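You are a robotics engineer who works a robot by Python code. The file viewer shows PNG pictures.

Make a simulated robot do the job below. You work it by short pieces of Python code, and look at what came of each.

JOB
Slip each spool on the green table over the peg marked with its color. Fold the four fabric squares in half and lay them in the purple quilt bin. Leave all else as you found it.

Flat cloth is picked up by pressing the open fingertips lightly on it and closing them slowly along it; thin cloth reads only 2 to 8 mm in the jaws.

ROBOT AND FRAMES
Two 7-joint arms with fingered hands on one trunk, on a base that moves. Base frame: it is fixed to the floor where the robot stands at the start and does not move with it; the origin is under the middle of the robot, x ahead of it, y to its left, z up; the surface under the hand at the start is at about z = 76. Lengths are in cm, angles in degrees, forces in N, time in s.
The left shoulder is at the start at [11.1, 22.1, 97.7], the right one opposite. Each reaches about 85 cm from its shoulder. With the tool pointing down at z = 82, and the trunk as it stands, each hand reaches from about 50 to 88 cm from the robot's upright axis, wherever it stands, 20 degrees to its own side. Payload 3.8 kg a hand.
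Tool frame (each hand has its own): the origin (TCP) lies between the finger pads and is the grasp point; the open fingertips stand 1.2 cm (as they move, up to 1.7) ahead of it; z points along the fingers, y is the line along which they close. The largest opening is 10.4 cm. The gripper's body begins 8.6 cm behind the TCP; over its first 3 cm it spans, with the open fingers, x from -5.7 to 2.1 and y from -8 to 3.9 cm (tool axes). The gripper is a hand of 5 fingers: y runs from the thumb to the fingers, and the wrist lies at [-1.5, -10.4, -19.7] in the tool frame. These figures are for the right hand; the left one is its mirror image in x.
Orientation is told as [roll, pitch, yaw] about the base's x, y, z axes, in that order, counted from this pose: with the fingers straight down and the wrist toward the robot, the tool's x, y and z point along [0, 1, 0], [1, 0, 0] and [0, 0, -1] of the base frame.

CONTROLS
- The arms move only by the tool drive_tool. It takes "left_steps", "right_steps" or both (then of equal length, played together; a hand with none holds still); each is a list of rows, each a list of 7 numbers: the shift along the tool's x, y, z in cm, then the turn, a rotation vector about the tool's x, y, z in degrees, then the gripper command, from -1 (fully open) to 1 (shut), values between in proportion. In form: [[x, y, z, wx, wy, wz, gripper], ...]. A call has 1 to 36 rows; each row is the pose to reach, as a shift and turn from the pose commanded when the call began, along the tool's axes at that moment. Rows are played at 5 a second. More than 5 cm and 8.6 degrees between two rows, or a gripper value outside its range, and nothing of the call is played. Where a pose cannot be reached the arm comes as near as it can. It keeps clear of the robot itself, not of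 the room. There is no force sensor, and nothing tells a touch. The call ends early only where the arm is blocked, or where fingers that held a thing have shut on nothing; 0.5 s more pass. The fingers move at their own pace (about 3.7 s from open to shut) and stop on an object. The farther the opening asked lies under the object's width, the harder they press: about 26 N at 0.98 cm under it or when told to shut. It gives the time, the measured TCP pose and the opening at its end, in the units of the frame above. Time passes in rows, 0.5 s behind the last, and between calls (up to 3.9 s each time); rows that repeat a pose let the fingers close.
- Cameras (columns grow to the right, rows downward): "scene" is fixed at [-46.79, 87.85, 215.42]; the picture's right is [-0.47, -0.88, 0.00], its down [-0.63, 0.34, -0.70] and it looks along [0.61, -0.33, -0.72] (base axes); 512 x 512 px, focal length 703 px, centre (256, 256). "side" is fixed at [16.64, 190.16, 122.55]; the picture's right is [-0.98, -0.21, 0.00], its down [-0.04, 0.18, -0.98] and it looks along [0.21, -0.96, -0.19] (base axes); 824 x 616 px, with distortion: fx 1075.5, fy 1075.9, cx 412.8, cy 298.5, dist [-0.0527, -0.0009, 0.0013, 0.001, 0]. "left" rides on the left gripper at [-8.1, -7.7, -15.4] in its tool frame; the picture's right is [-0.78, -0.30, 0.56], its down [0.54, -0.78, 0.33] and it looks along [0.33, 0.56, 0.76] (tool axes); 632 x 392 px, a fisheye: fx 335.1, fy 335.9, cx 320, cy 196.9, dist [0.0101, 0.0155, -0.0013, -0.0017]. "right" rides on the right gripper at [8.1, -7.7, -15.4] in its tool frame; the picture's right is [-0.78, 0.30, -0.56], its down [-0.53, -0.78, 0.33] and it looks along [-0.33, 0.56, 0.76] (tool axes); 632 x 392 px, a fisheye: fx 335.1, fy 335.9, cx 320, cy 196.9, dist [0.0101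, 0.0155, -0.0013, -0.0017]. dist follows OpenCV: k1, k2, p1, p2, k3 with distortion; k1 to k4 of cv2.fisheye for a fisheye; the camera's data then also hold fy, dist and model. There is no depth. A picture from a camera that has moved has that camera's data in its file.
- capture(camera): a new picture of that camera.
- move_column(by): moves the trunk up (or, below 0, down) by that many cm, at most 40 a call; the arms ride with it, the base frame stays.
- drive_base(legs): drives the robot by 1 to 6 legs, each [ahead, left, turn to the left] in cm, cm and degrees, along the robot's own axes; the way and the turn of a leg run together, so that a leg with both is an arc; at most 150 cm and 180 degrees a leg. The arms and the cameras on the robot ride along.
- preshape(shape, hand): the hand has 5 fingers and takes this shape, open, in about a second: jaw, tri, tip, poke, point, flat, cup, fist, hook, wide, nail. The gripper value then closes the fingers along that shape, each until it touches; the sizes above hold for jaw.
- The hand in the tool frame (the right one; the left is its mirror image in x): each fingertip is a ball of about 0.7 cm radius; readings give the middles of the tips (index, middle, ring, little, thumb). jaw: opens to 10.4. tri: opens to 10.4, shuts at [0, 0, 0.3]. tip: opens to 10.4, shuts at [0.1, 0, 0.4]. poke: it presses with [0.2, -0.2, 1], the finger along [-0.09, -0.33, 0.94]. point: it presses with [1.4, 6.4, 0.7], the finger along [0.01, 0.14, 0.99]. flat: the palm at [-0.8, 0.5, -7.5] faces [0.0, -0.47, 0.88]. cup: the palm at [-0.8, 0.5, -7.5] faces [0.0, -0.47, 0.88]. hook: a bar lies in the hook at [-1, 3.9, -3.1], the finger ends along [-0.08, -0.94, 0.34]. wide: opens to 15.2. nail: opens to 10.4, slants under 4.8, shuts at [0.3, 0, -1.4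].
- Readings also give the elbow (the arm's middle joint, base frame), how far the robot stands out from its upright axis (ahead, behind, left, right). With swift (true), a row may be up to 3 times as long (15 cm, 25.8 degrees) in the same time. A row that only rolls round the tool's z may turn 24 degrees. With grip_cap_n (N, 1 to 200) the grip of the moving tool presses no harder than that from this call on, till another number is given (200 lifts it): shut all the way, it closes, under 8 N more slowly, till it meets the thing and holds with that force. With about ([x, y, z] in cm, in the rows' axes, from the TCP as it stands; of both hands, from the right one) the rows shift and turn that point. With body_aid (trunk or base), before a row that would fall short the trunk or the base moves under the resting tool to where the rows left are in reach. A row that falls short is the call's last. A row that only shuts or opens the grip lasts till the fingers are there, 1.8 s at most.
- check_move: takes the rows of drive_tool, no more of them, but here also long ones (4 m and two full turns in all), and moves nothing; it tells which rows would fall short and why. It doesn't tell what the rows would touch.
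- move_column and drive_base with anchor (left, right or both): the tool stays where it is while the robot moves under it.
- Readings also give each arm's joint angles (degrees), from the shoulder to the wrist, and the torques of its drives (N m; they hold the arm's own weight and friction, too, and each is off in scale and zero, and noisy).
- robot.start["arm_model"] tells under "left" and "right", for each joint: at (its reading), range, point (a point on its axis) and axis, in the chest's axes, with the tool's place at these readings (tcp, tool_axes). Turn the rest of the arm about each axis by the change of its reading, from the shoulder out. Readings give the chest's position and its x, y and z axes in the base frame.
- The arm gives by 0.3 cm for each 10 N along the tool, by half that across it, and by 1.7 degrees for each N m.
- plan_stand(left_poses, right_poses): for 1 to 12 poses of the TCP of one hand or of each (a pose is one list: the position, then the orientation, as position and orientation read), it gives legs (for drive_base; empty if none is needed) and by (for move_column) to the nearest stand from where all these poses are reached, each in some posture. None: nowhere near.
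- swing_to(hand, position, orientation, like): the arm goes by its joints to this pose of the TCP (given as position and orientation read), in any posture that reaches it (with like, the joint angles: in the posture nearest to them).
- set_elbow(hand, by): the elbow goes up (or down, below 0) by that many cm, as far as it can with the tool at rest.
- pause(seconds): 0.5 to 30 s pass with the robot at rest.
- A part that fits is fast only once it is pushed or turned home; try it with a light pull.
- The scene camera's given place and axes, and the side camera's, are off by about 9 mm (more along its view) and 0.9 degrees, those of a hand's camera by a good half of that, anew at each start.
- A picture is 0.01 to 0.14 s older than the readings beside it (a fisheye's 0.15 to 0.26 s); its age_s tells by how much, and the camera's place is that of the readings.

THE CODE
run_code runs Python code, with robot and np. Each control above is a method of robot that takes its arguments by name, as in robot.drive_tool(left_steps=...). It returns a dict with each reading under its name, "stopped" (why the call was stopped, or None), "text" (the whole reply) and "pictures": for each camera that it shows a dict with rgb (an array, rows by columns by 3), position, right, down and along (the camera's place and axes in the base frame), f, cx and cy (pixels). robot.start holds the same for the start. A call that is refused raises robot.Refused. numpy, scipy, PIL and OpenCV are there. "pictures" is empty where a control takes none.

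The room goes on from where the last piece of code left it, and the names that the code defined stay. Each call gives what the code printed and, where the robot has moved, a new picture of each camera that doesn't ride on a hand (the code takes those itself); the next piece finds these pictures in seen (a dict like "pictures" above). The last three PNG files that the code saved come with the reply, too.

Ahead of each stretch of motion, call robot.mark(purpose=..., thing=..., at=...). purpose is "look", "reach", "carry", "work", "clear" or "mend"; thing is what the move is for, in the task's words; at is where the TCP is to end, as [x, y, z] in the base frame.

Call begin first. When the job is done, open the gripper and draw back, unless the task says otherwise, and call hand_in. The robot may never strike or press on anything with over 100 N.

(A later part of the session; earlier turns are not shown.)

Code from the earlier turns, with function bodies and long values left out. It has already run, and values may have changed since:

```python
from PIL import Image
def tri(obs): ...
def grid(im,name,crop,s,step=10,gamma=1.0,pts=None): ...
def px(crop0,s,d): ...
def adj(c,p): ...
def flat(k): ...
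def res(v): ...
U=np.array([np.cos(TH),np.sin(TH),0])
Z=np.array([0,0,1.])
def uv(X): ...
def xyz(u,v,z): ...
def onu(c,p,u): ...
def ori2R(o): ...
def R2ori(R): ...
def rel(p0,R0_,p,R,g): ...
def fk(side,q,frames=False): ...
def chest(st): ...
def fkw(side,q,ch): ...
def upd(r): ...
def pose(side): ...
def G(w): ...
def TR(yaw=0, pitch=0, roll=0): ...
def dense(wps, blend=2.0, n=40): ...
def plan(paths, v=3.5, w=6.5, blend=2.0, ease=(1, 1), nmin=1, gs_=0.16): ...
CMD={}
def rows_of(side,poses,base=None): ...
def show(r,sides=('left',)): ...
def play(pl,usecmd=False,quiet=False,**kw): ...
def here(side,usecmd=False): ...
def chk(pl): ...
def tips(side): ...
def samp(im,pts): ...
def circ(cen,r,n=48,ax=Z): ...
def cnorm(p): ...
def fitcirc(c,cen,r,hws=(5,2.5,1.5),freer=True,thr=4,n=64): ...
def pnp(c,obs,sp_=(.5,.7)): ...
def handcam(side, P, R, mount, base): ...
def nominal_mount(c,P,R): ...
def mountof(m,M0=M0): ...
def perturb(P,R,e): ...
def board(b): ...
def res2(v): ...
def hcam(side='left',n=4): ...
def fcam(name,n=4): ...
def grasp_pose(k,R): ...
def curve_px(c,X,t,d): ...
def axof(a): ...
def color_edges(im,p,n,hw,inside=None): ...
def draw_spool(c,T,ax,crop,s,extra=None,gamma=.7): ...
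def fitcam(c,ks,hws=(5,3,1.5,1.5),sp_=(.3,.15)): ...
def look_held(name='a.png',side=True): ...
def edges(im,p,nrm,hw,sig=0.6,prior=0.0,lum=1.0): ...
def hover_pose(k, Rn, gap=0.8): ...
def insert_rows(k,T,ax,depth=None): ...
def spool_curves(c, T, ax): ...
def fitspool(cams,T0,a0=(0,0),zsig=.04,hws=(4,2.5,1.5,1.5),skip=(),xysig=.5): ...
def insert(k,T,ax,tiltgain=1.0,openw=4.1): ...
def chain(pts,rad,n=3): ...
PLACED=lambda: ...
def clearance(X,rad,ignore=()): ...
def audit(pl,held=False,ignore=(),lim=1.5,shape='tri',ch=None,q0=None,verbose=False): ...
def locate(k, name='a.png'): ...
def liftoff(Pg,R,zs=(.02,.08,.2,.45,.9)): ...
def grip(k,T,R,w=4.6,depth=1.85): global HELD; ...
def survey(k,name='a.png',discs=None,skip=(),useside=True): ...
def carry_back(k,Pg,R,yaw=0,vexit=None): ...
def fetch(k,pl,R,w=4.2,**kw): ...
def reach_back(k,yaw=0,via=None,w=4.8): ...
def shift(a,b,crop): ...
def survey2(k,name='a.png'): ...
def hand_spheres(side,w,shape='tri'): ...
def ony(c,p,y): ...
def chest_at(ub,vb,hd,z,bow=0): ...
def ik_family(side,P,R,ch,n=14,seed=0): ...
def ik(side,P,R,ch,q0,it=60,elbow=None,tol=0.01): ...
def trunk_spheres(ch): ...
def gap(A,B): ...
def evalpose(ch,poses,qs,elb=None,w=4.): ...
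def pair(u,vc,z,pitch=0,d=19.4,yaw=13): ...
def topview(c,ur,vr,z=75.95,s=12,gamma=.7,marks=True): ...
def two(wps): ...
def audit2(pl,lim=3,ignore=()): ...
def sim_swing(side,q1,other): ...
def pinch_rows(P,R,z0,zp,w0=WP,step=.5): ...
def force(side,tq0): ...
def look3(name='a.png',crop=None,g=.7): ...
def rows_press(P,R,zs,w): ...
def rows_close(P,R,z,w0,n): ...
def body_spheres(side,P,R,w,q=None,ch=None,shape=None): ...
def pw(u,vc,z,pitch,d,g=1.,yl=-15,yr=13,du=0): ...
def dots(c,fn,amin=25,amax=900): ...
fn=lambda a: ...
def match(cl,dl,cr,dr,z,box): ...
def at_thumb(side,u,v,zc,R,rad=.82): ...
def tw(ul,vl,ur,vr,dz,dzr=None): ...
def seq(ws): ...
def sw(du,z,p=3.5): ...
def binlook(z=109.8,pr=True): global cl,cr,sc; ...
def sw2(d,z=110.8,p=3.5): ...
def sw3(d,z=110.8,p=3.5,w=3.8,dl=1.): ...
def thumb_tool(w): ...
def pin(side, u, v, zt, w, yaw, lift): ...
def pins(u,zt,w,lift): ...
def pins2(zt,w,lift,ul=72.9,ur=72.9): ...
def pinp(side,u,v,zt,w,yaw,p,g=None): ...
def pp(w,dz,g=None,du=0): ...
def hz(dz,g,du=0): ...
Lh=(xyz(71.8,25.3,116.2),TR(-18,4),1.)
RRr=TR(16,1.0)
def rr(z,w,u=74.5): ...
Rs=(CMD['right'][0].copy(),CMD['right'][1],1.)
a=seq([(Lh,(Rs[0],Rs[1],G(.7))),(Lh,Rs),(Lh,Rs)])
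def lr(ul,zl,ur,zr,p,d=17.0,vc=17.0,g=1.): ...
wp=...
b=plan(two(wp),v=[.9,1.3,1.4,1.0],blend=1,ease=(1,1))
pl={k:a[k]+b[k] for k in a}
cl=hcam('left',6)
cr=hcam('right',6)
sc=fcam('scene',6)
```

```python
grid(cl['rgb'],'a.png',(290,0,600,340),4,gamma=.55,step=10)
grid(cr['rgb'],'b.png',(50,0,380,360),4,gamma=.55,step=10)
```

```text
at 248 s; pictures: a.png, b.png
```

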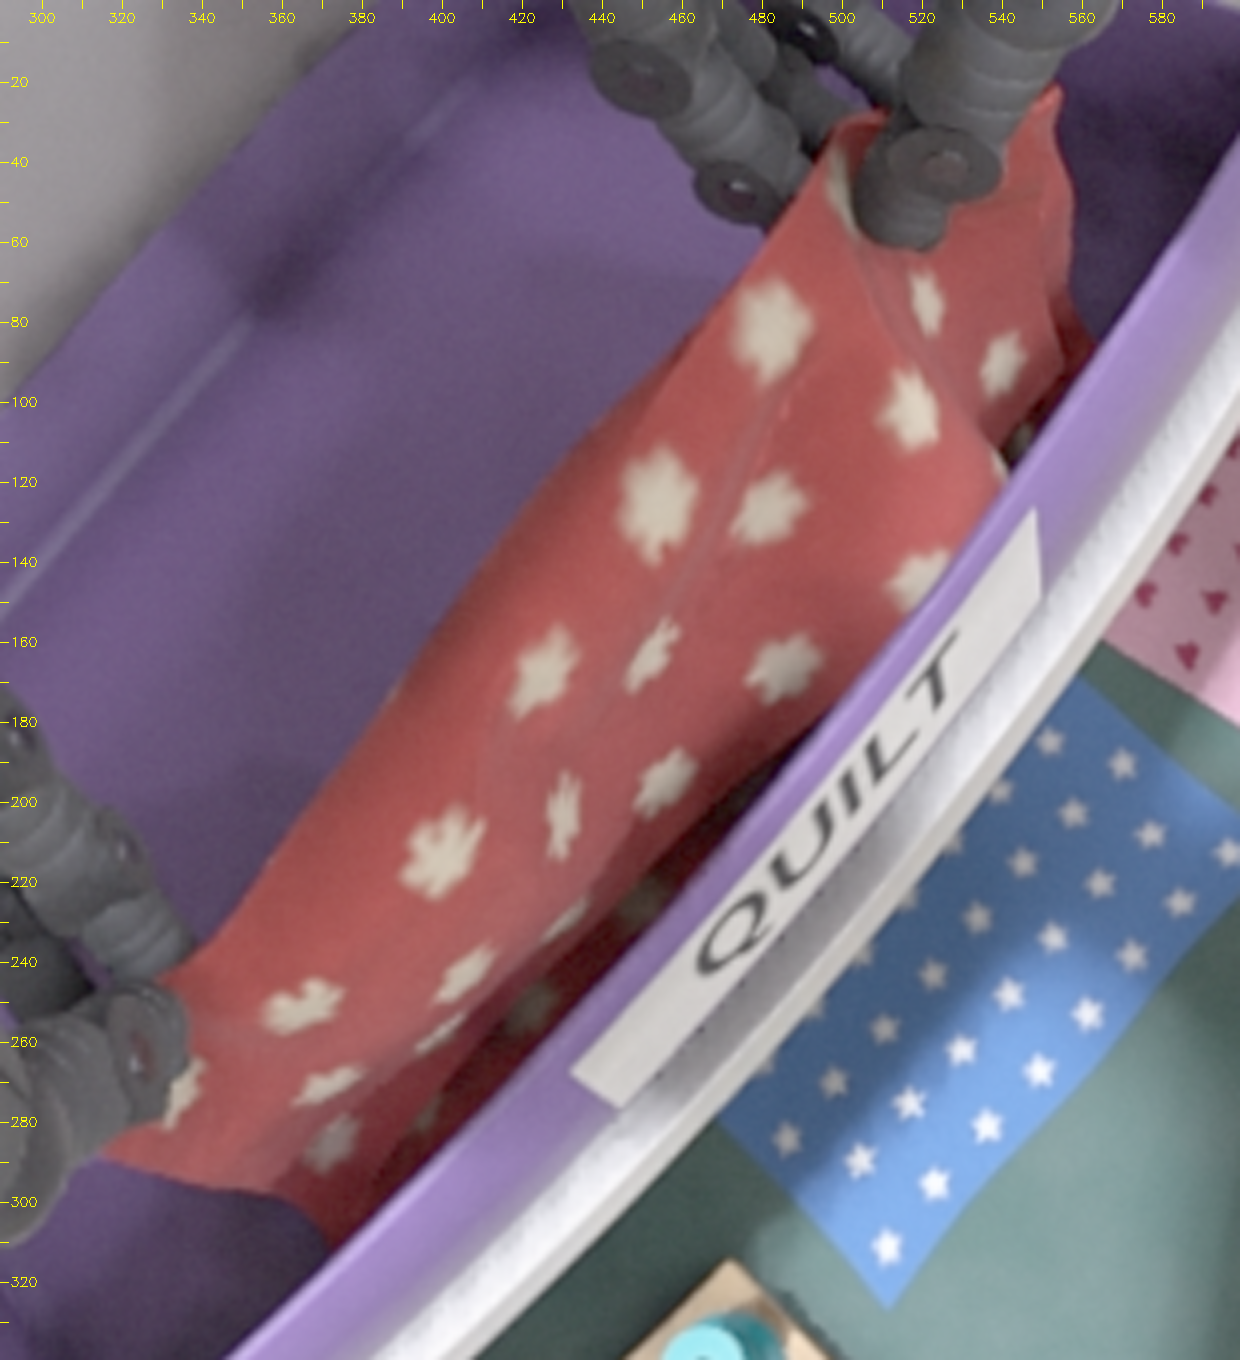

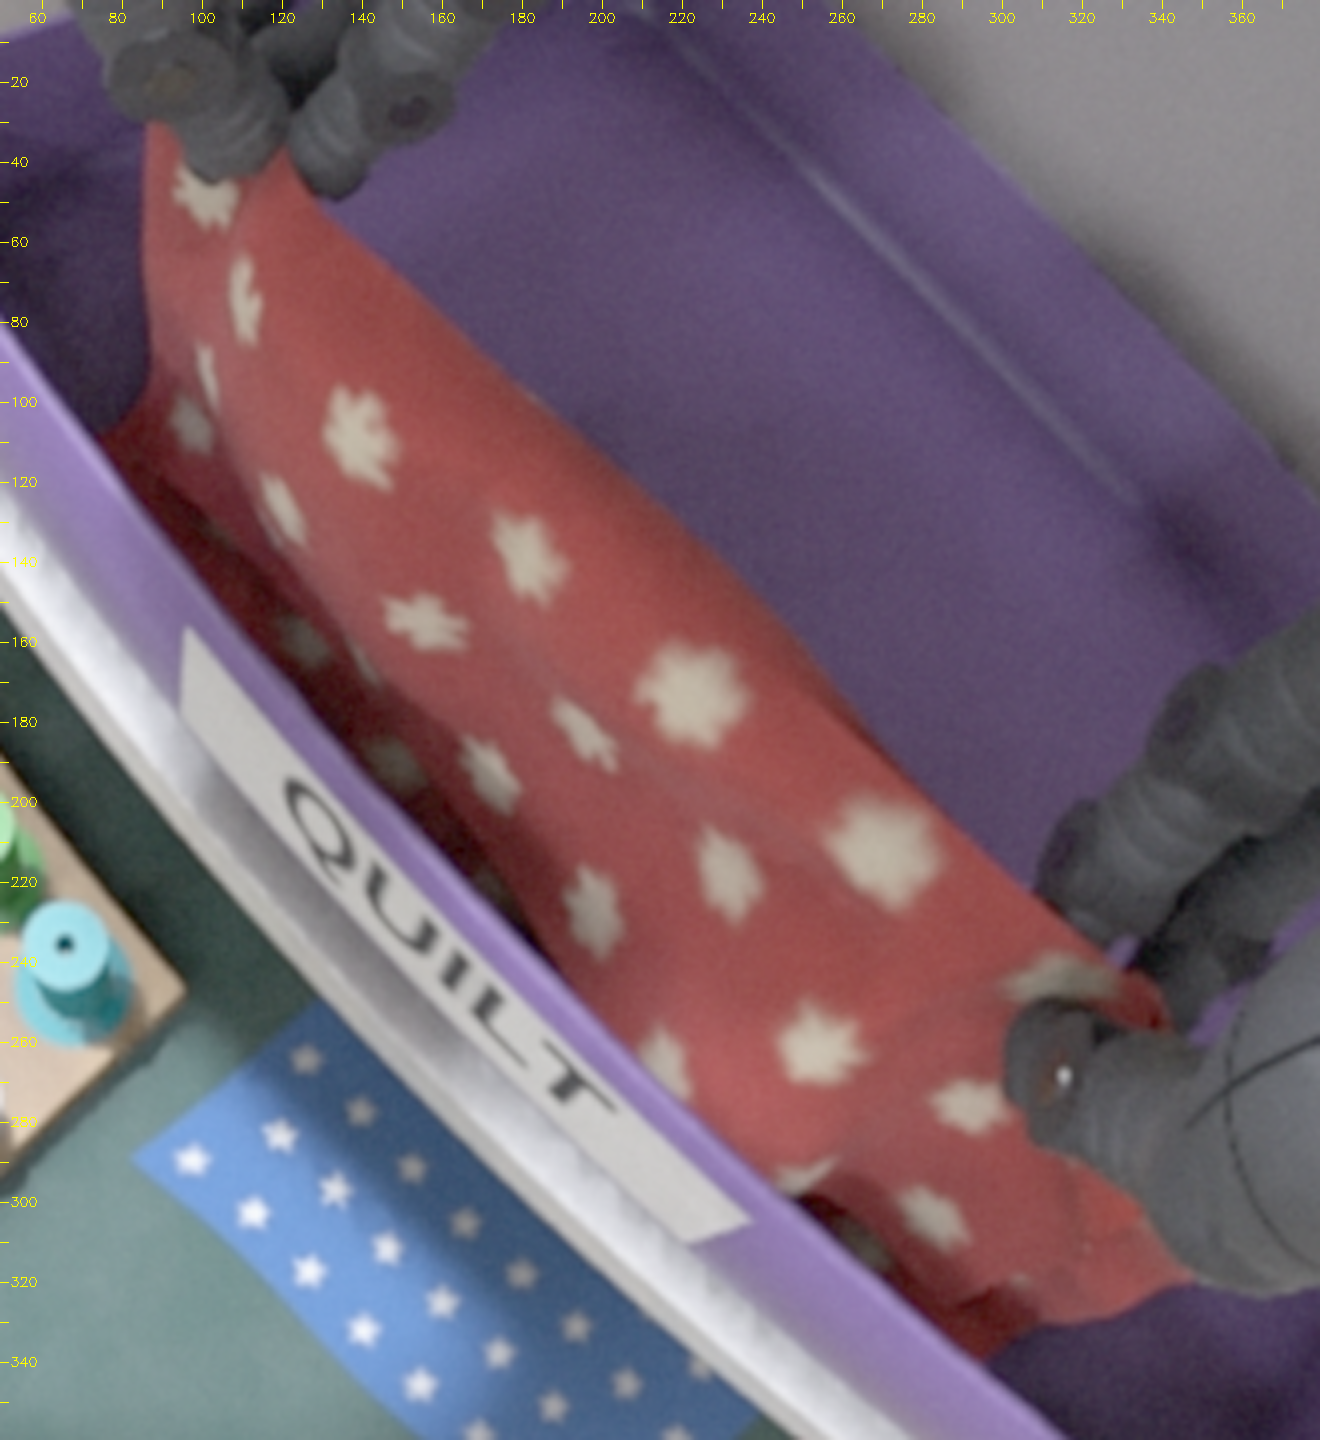

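```python
for nm,a,b in (('t1',(373,285),(97,105)),('t3',(431,229),(141,165)),('t4',(456,195),(172,193)),('t5',(486,166),(198,228)),('t6',(519,145),(215,266)),('t8',(540,92),(283,304)),('b3',(423,251),(125,159)),('b4',(450,225),(148,190)),('b7',(545,110),(264,312)),('topR',(555,92),(309,326))):
    X,e=tri([(cl,np.array(a,float)),(cr,np.array(b,float))]); print(nm,uv(X).round(2),np.abs(e).max())
```

```text
t1 [ 65.19  26.52 110.6 ] 0.5
t3 [ 64.59  20.19 111.04] 0.7
t4 [ 64.65  17.07 111.57] 0.5
t5 [ 64.02  14.07 112.08] 0.5
t6 [ 62.64  11.6  112.81] 0.5
t8 [ 64.36   6.22 111.88] 0.2
b3 [ 64.65  21.89 109.36] 0.4
b4 [ 64.51  18.89 109.12] 0.5
b7 [ 63.78   6.48 110.12] 1.2
topR [ 67.15   0.56 104.8 ] 4.7
at 248 s; pictures: none, as the robot has not moved
```

```python
wp=[(here('left'),here('right')),lr(63.9,119.3,63.7,117.7,5),lr(64.4,118.2,64.3,116.6,5),lr(72.2,112.0,70.6,111.8,7,17.2)]
pl=plan(two(wp),v=[.7,.7,1.1],blend=.6,ease=(1,1)); audit2(pl,2.5); print(chk(pl))
robot.mark(purpose='carry',thing='red fabric square',at=list(map(float,pl['right'][-1][0])))
r=play(pl)
binlook(109.6,False)
Image.fromarray(np.hstack([topview(c,(58,84),(-2,34),z=109.3,s=20,gamma=.5) for c in (cl,cr)])).save('c.png')
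```

```text
14 rows; ik err 0.0 {'l:shelf': (2.2, 13), 'l:binfloor': (1.9, 13), 'r:shelf': (2.0, 13), 'r:binF': (2.1, 4), 'r:binfloor': (1.7, 13), 'arms': (2.2, 0)}
   left q min [  81.   14.  -25.   65.   36. -104.    2.] max [ 84.  17. -23.  81.  39. -86.  10.] elbow end [ 35.  39. 111.]
   right q min [ 96.  14. -62.  63.  55. -88.  28.] max [102.  19. -59.  77.  60. -75.  34.] elbow end [ 35. -16. 117.]
every row is in reach
t 251.5 stopped: None
  left uvz [ 72.2   25.58 112.05] ori [0.1, -7.1, -12.0] w 0.46 elbow [ 35.2  38.8 110.8] q [80.7, 14.0, -24.8, 65.3, 35.4, -86.5, 2.4]
  right uvz [ 70.6    8.46 111.86] ori [0.3, -7.2, 21.9] w 0.28 elbow [ 35.4 -16.  117.1] q [95.9, 14.2, -61.1, 63.6, 54.7, -75.4, 27.6]
at 252 s; pictures: scene, side, a.png, b.png, c.png
```

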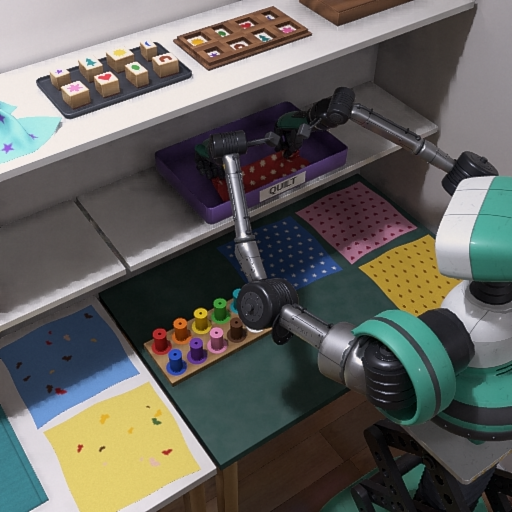

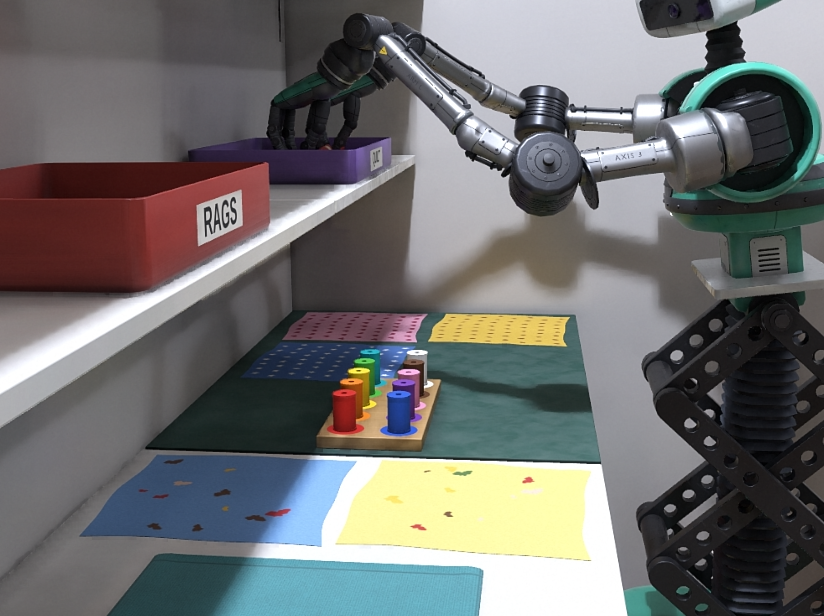

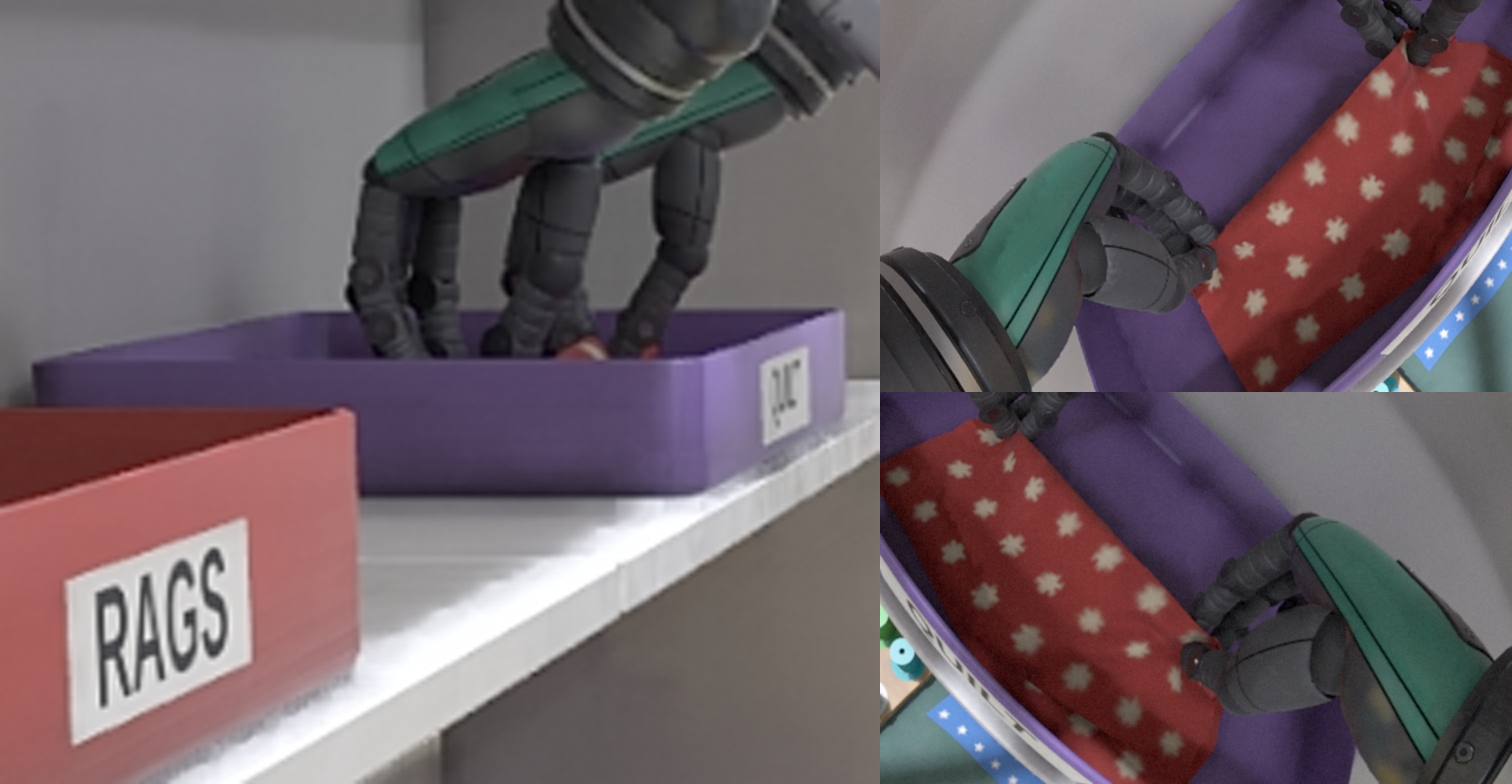

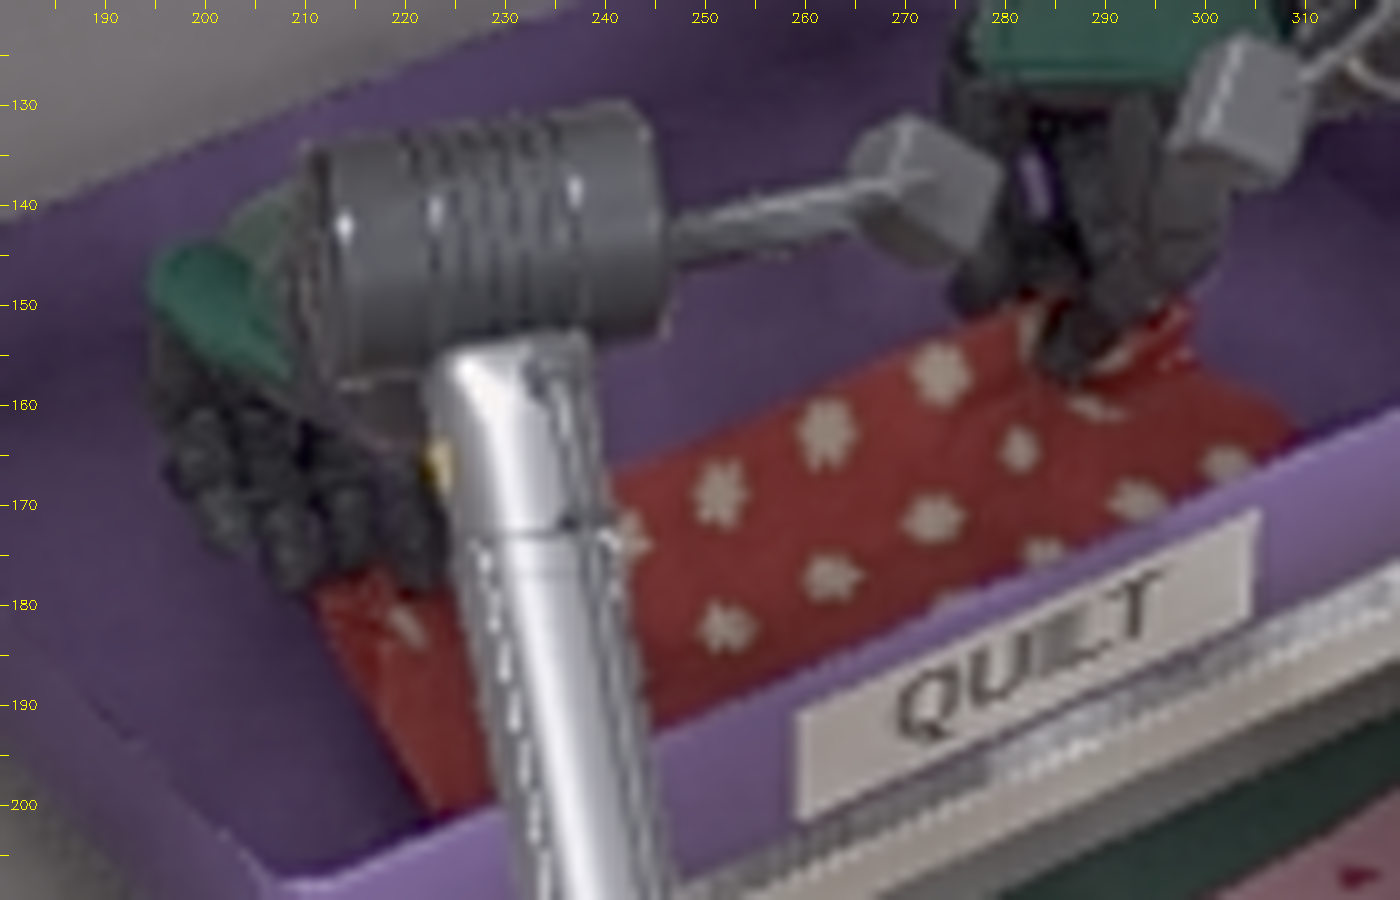

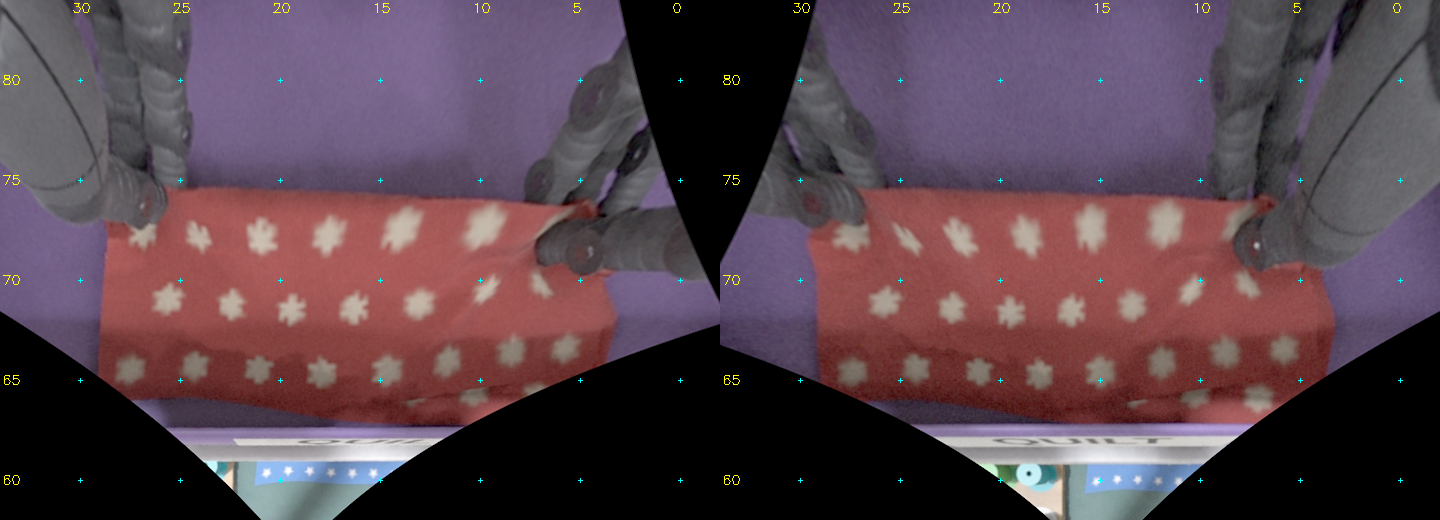

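```python
cl=hcam('left',6); cr=hcam('right',6)
grid(cl['rgb'],'a.png',(440,0,632,260),5,gamma=.5,step=10)
grid(cr['rgb'],'b.png',(100,190,380,392),5,gamma=.5,step=10)
```

```text
at 252 s; pictures: a.png, b.png
```

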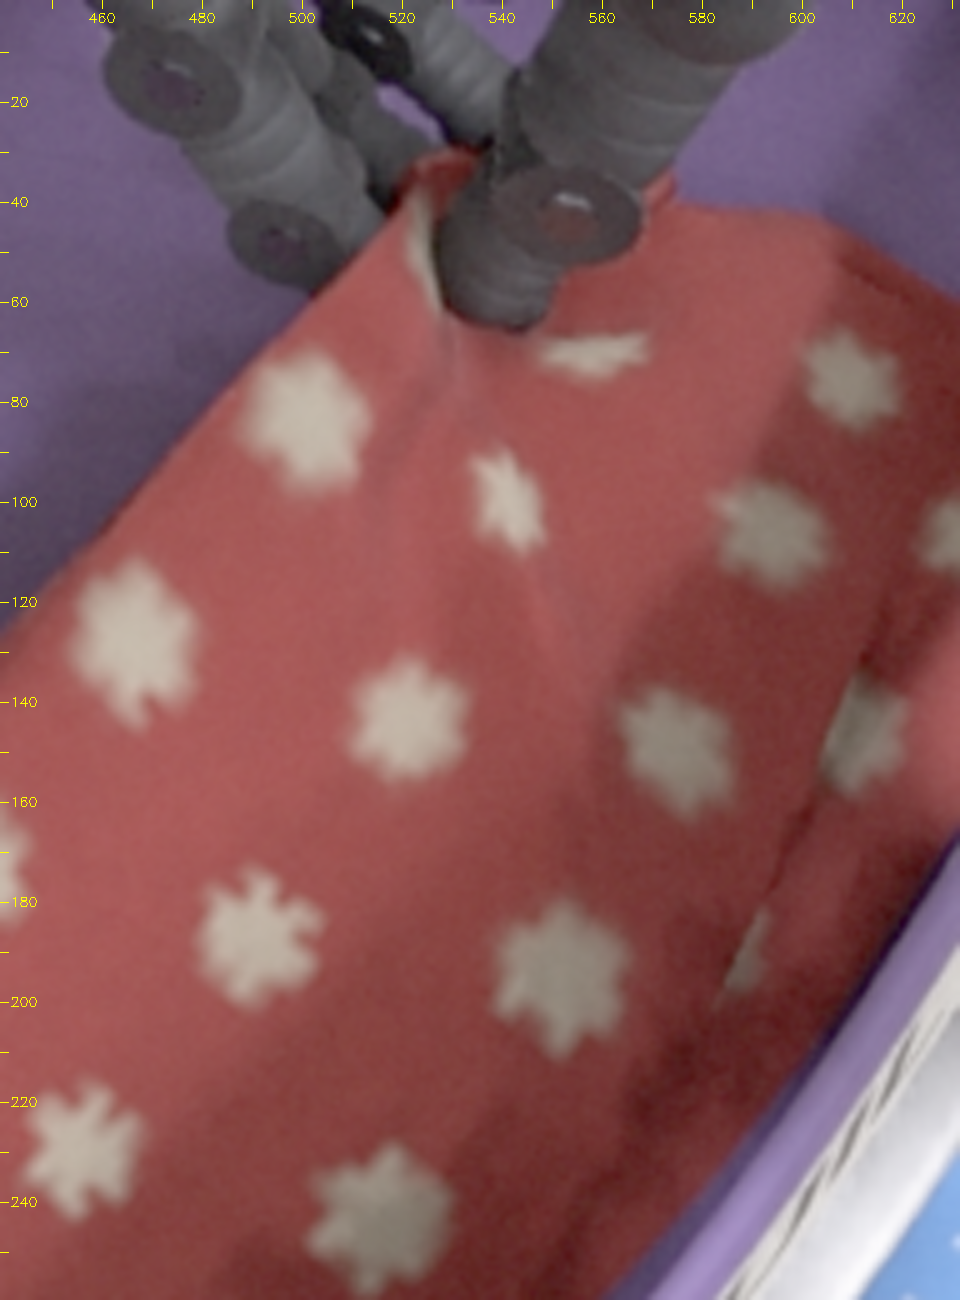

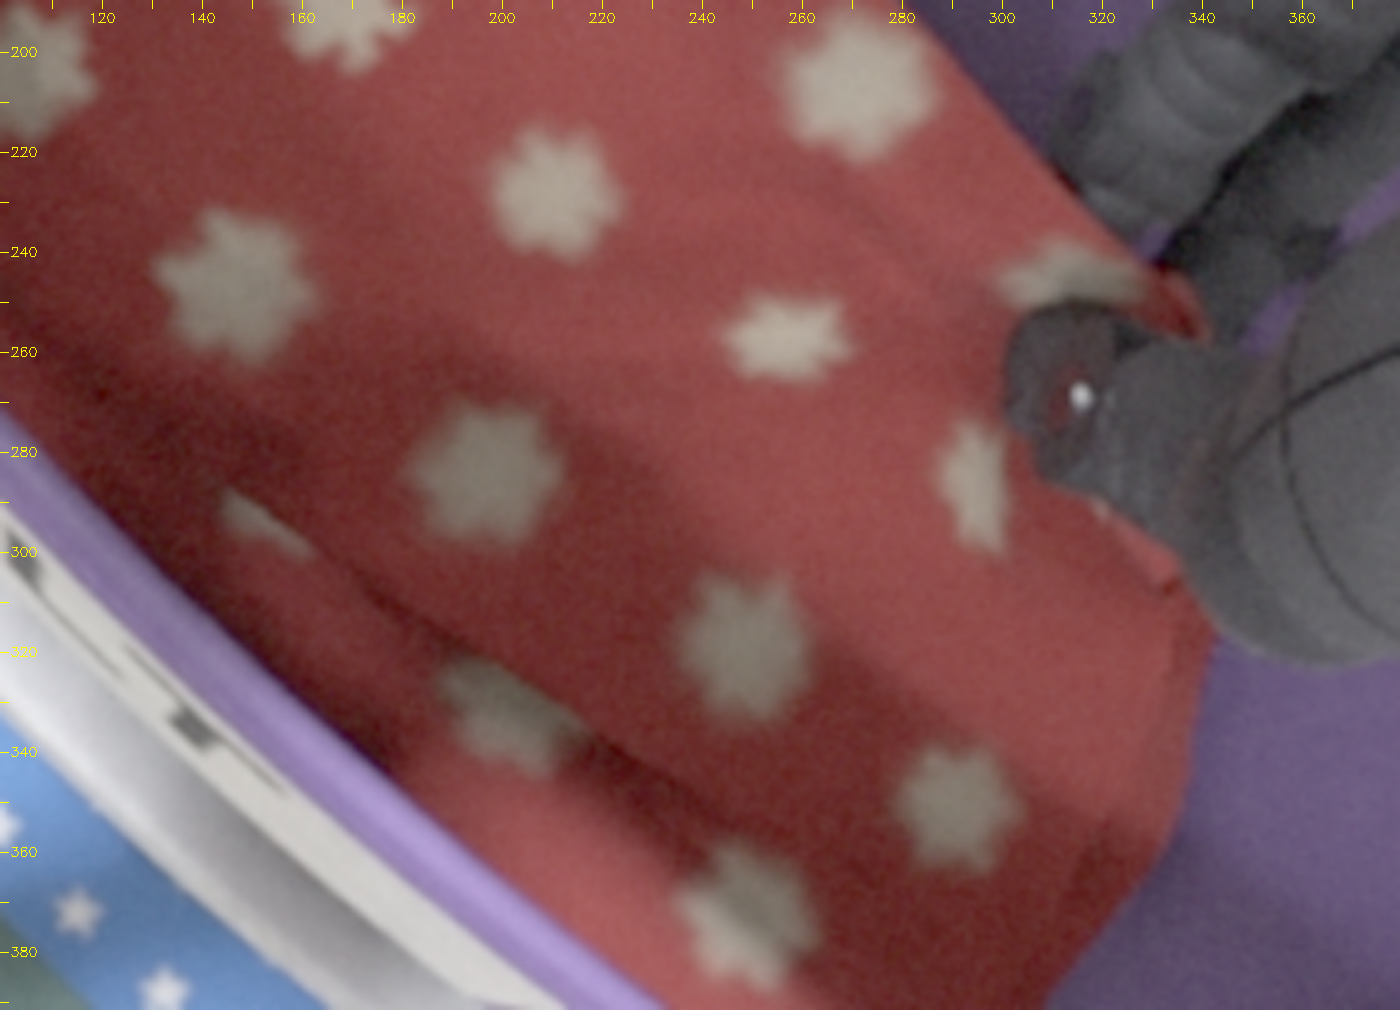

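```python
wp=[(here('left'),here('right')),lr(72.6,111.8,70.8,111.5,8,17.2,g=G(1.6)),lr(73.3,111.6,71.5,111.3,9,17.2,g=G(2.6)),lr(74.6,112.2,73.4,112.0,11,17.4,g=G(3.0)),lr(74.8,114.8,74.0,114.8,13,18.0,16.6,g=G(3.0)),pw(73,16.2,117.5,15,19.0,G(3.0))]
pl=plan(two(wp),v=[.25,.35,.6,1.3,1.6],blend=.6,ease=(0,1)); audit2(pl,2.5)
robot.mark(purpose='clear',thing='red fabric square',at=list(map(float,pl['right'][-1][0])))
r=play(pl)
binlook(109.6,True)
Image.fromarray(np.hstack([topview(c,(58,84),(-2,34),z=109.3,s=20,gamma=.5) for c in (cl,cr)])).save('c.png')
```

```text
13 rows; ik err 0.0 {'l:shelf': (1.6, 3), 'l:binfloor': (1.3, 3), 'r:shelf': (1.3, 3), 'r:binfloor': (1.0, 3)}
   left q min [ 80.  13. -25.  60.  33. -86.   0.] max [ 84.  14. -24.  68.  35. -80.   6.] elbow end [ 35.  39. 112.]
   right q min [ 95.  12. -61.  56.  52. -75.  23.] max [100.  15. -60.  64.  54. -69.  28.] elbow end [ 35. -16. 119.]
t 254.6 stopped: None
  left uvz [ 73.07  25.72 117.43] ori [0.0, -15.3, -8.9] w 2.87 elbow [ 35.3  38.9 111.9] q [82.9, 14.2, -23.4, 68.3, 32.7, -83.7, 5.7]
  right uvz [ 72.97   6.68 117.54] ori [-0.1, -14.9, 19.2] w 2.88 elbow [ 35.3 -16.3 119.2] q [100.0, 14.9, -60.2, 61.4, 52.0, -71.9, 28.0]
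[ 68.95   7.72 110.16   1.1 ]
[ 71.37   6.18 110.36   1.  ]
[ 71.61   8.93 111.03   1.2 ]
[ 68.6   13.33 109.67   1.1 ]
[ 68.77  10.59 110.41   1.1 ]
[ 71.73  11.95 110.99   1.  ]
[ 71.75  14.87 109.92   1.  ]
[ 68.47  16.37 109.2    1.  ]
[ 68.5   19.46 109.33   0.9 ]
[ 71.61  17.82 109.4    1.2 ]
[ 71.71  20.78 109.73   1.  ]
[ 68.78  22.42 109.08   0.8 ]
[ 68.8   25.47 109.17   0.9 ]
[ 71.85  26.76 109.42   1.  ]
[ 71.86  23.85 109.44   1.  ]
at 255 s; pictures: scene, side, a.png, b.png, c.png
```

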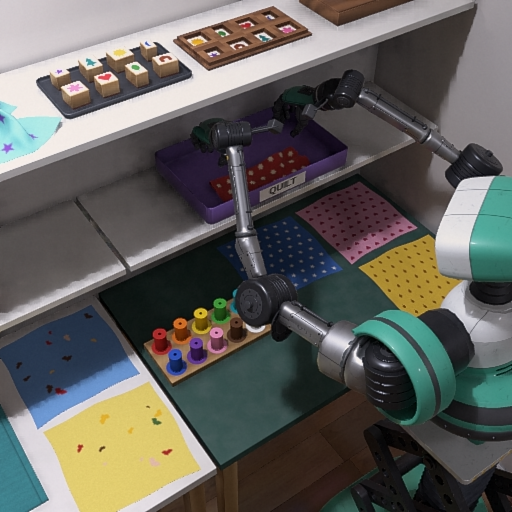

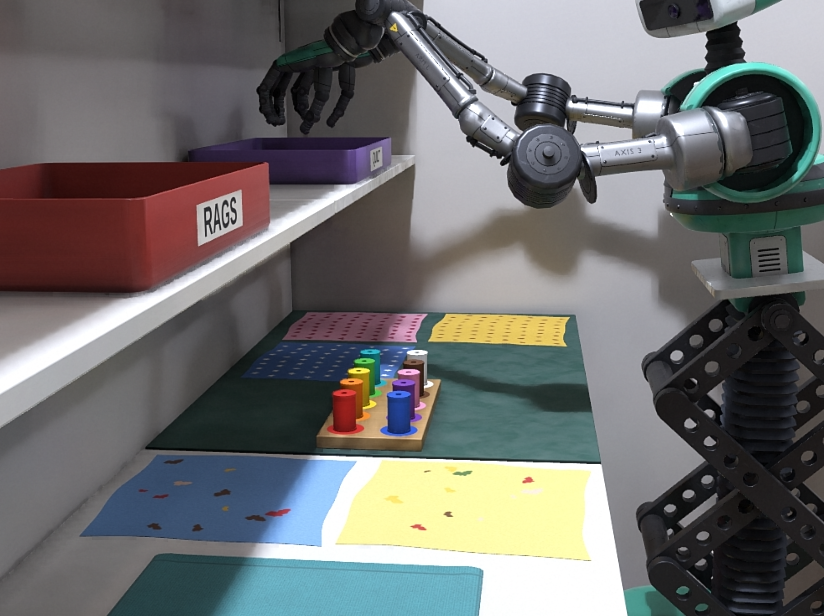

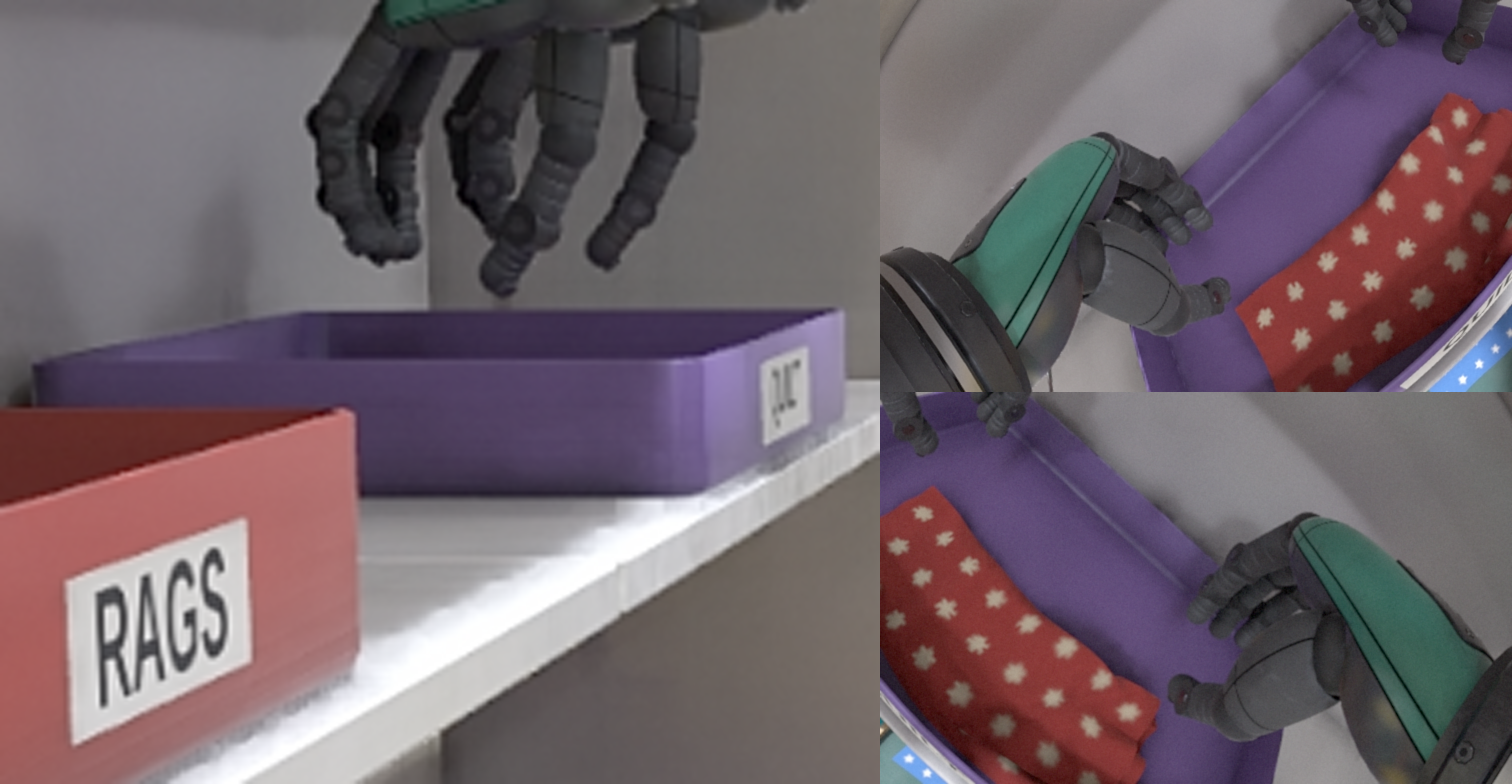

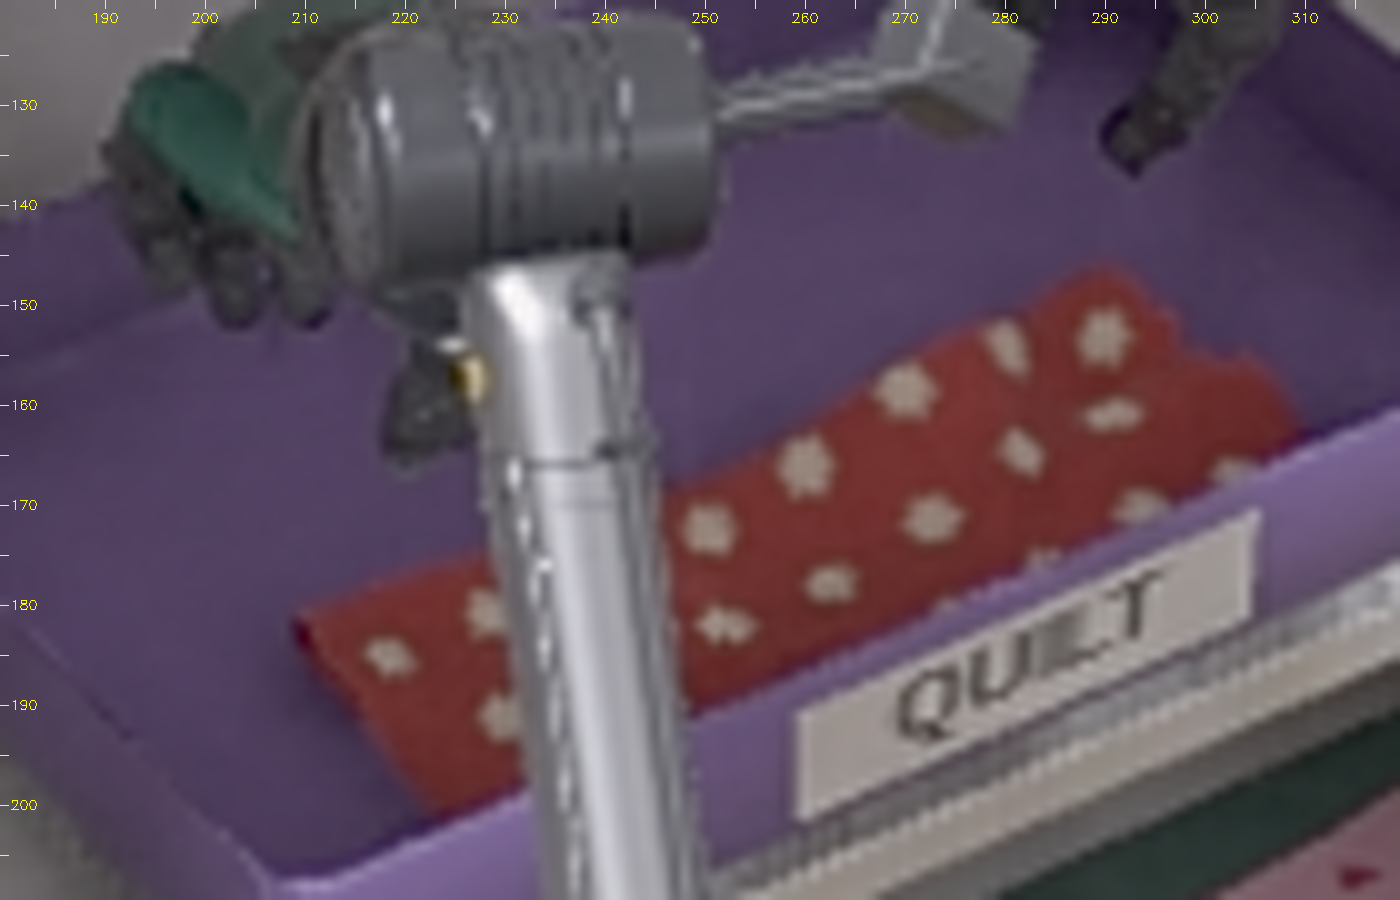

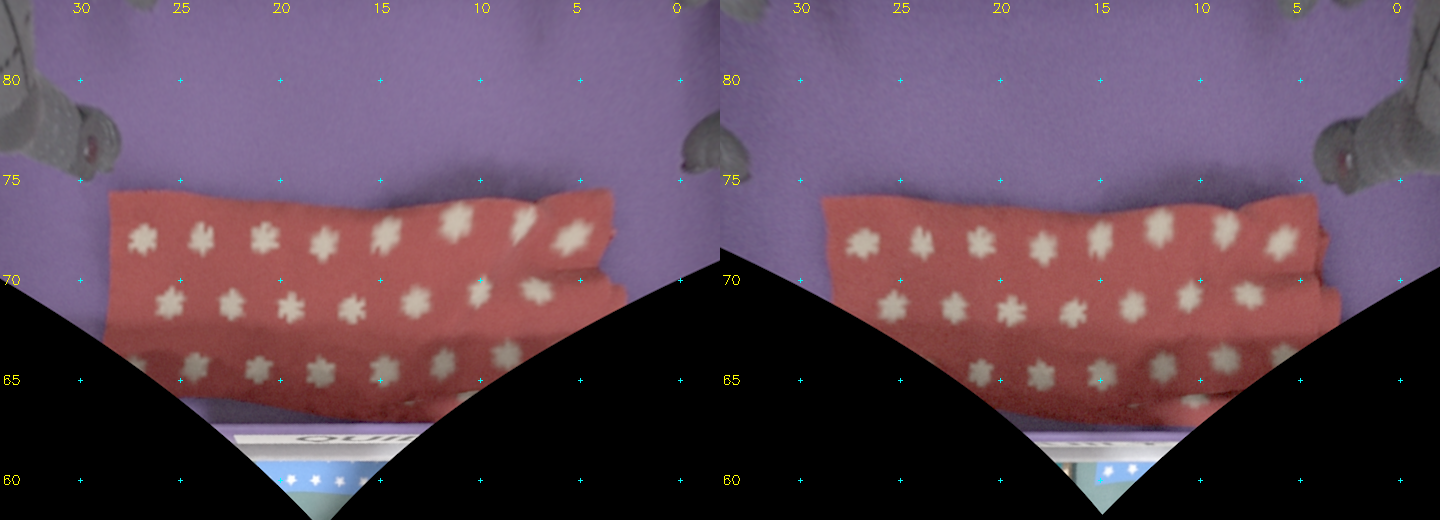

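```python
cl=hcam('left',8); cr=hcam('right',8)
grid(cl['rgb'],'a.png',(490,70,632,260),7,gamma=.55,step=10)
grid(cr['rgb'],'b.png',(110,250,300,392),7,gamma=.55,step=10)
sc=fcam('scene',12); grid(sc['rgb'],'c.png',(200,135,320,210),11,gamma=.55,step=5)
```

```text
at 255 s; pictures: a.png, b.png, c.png
```

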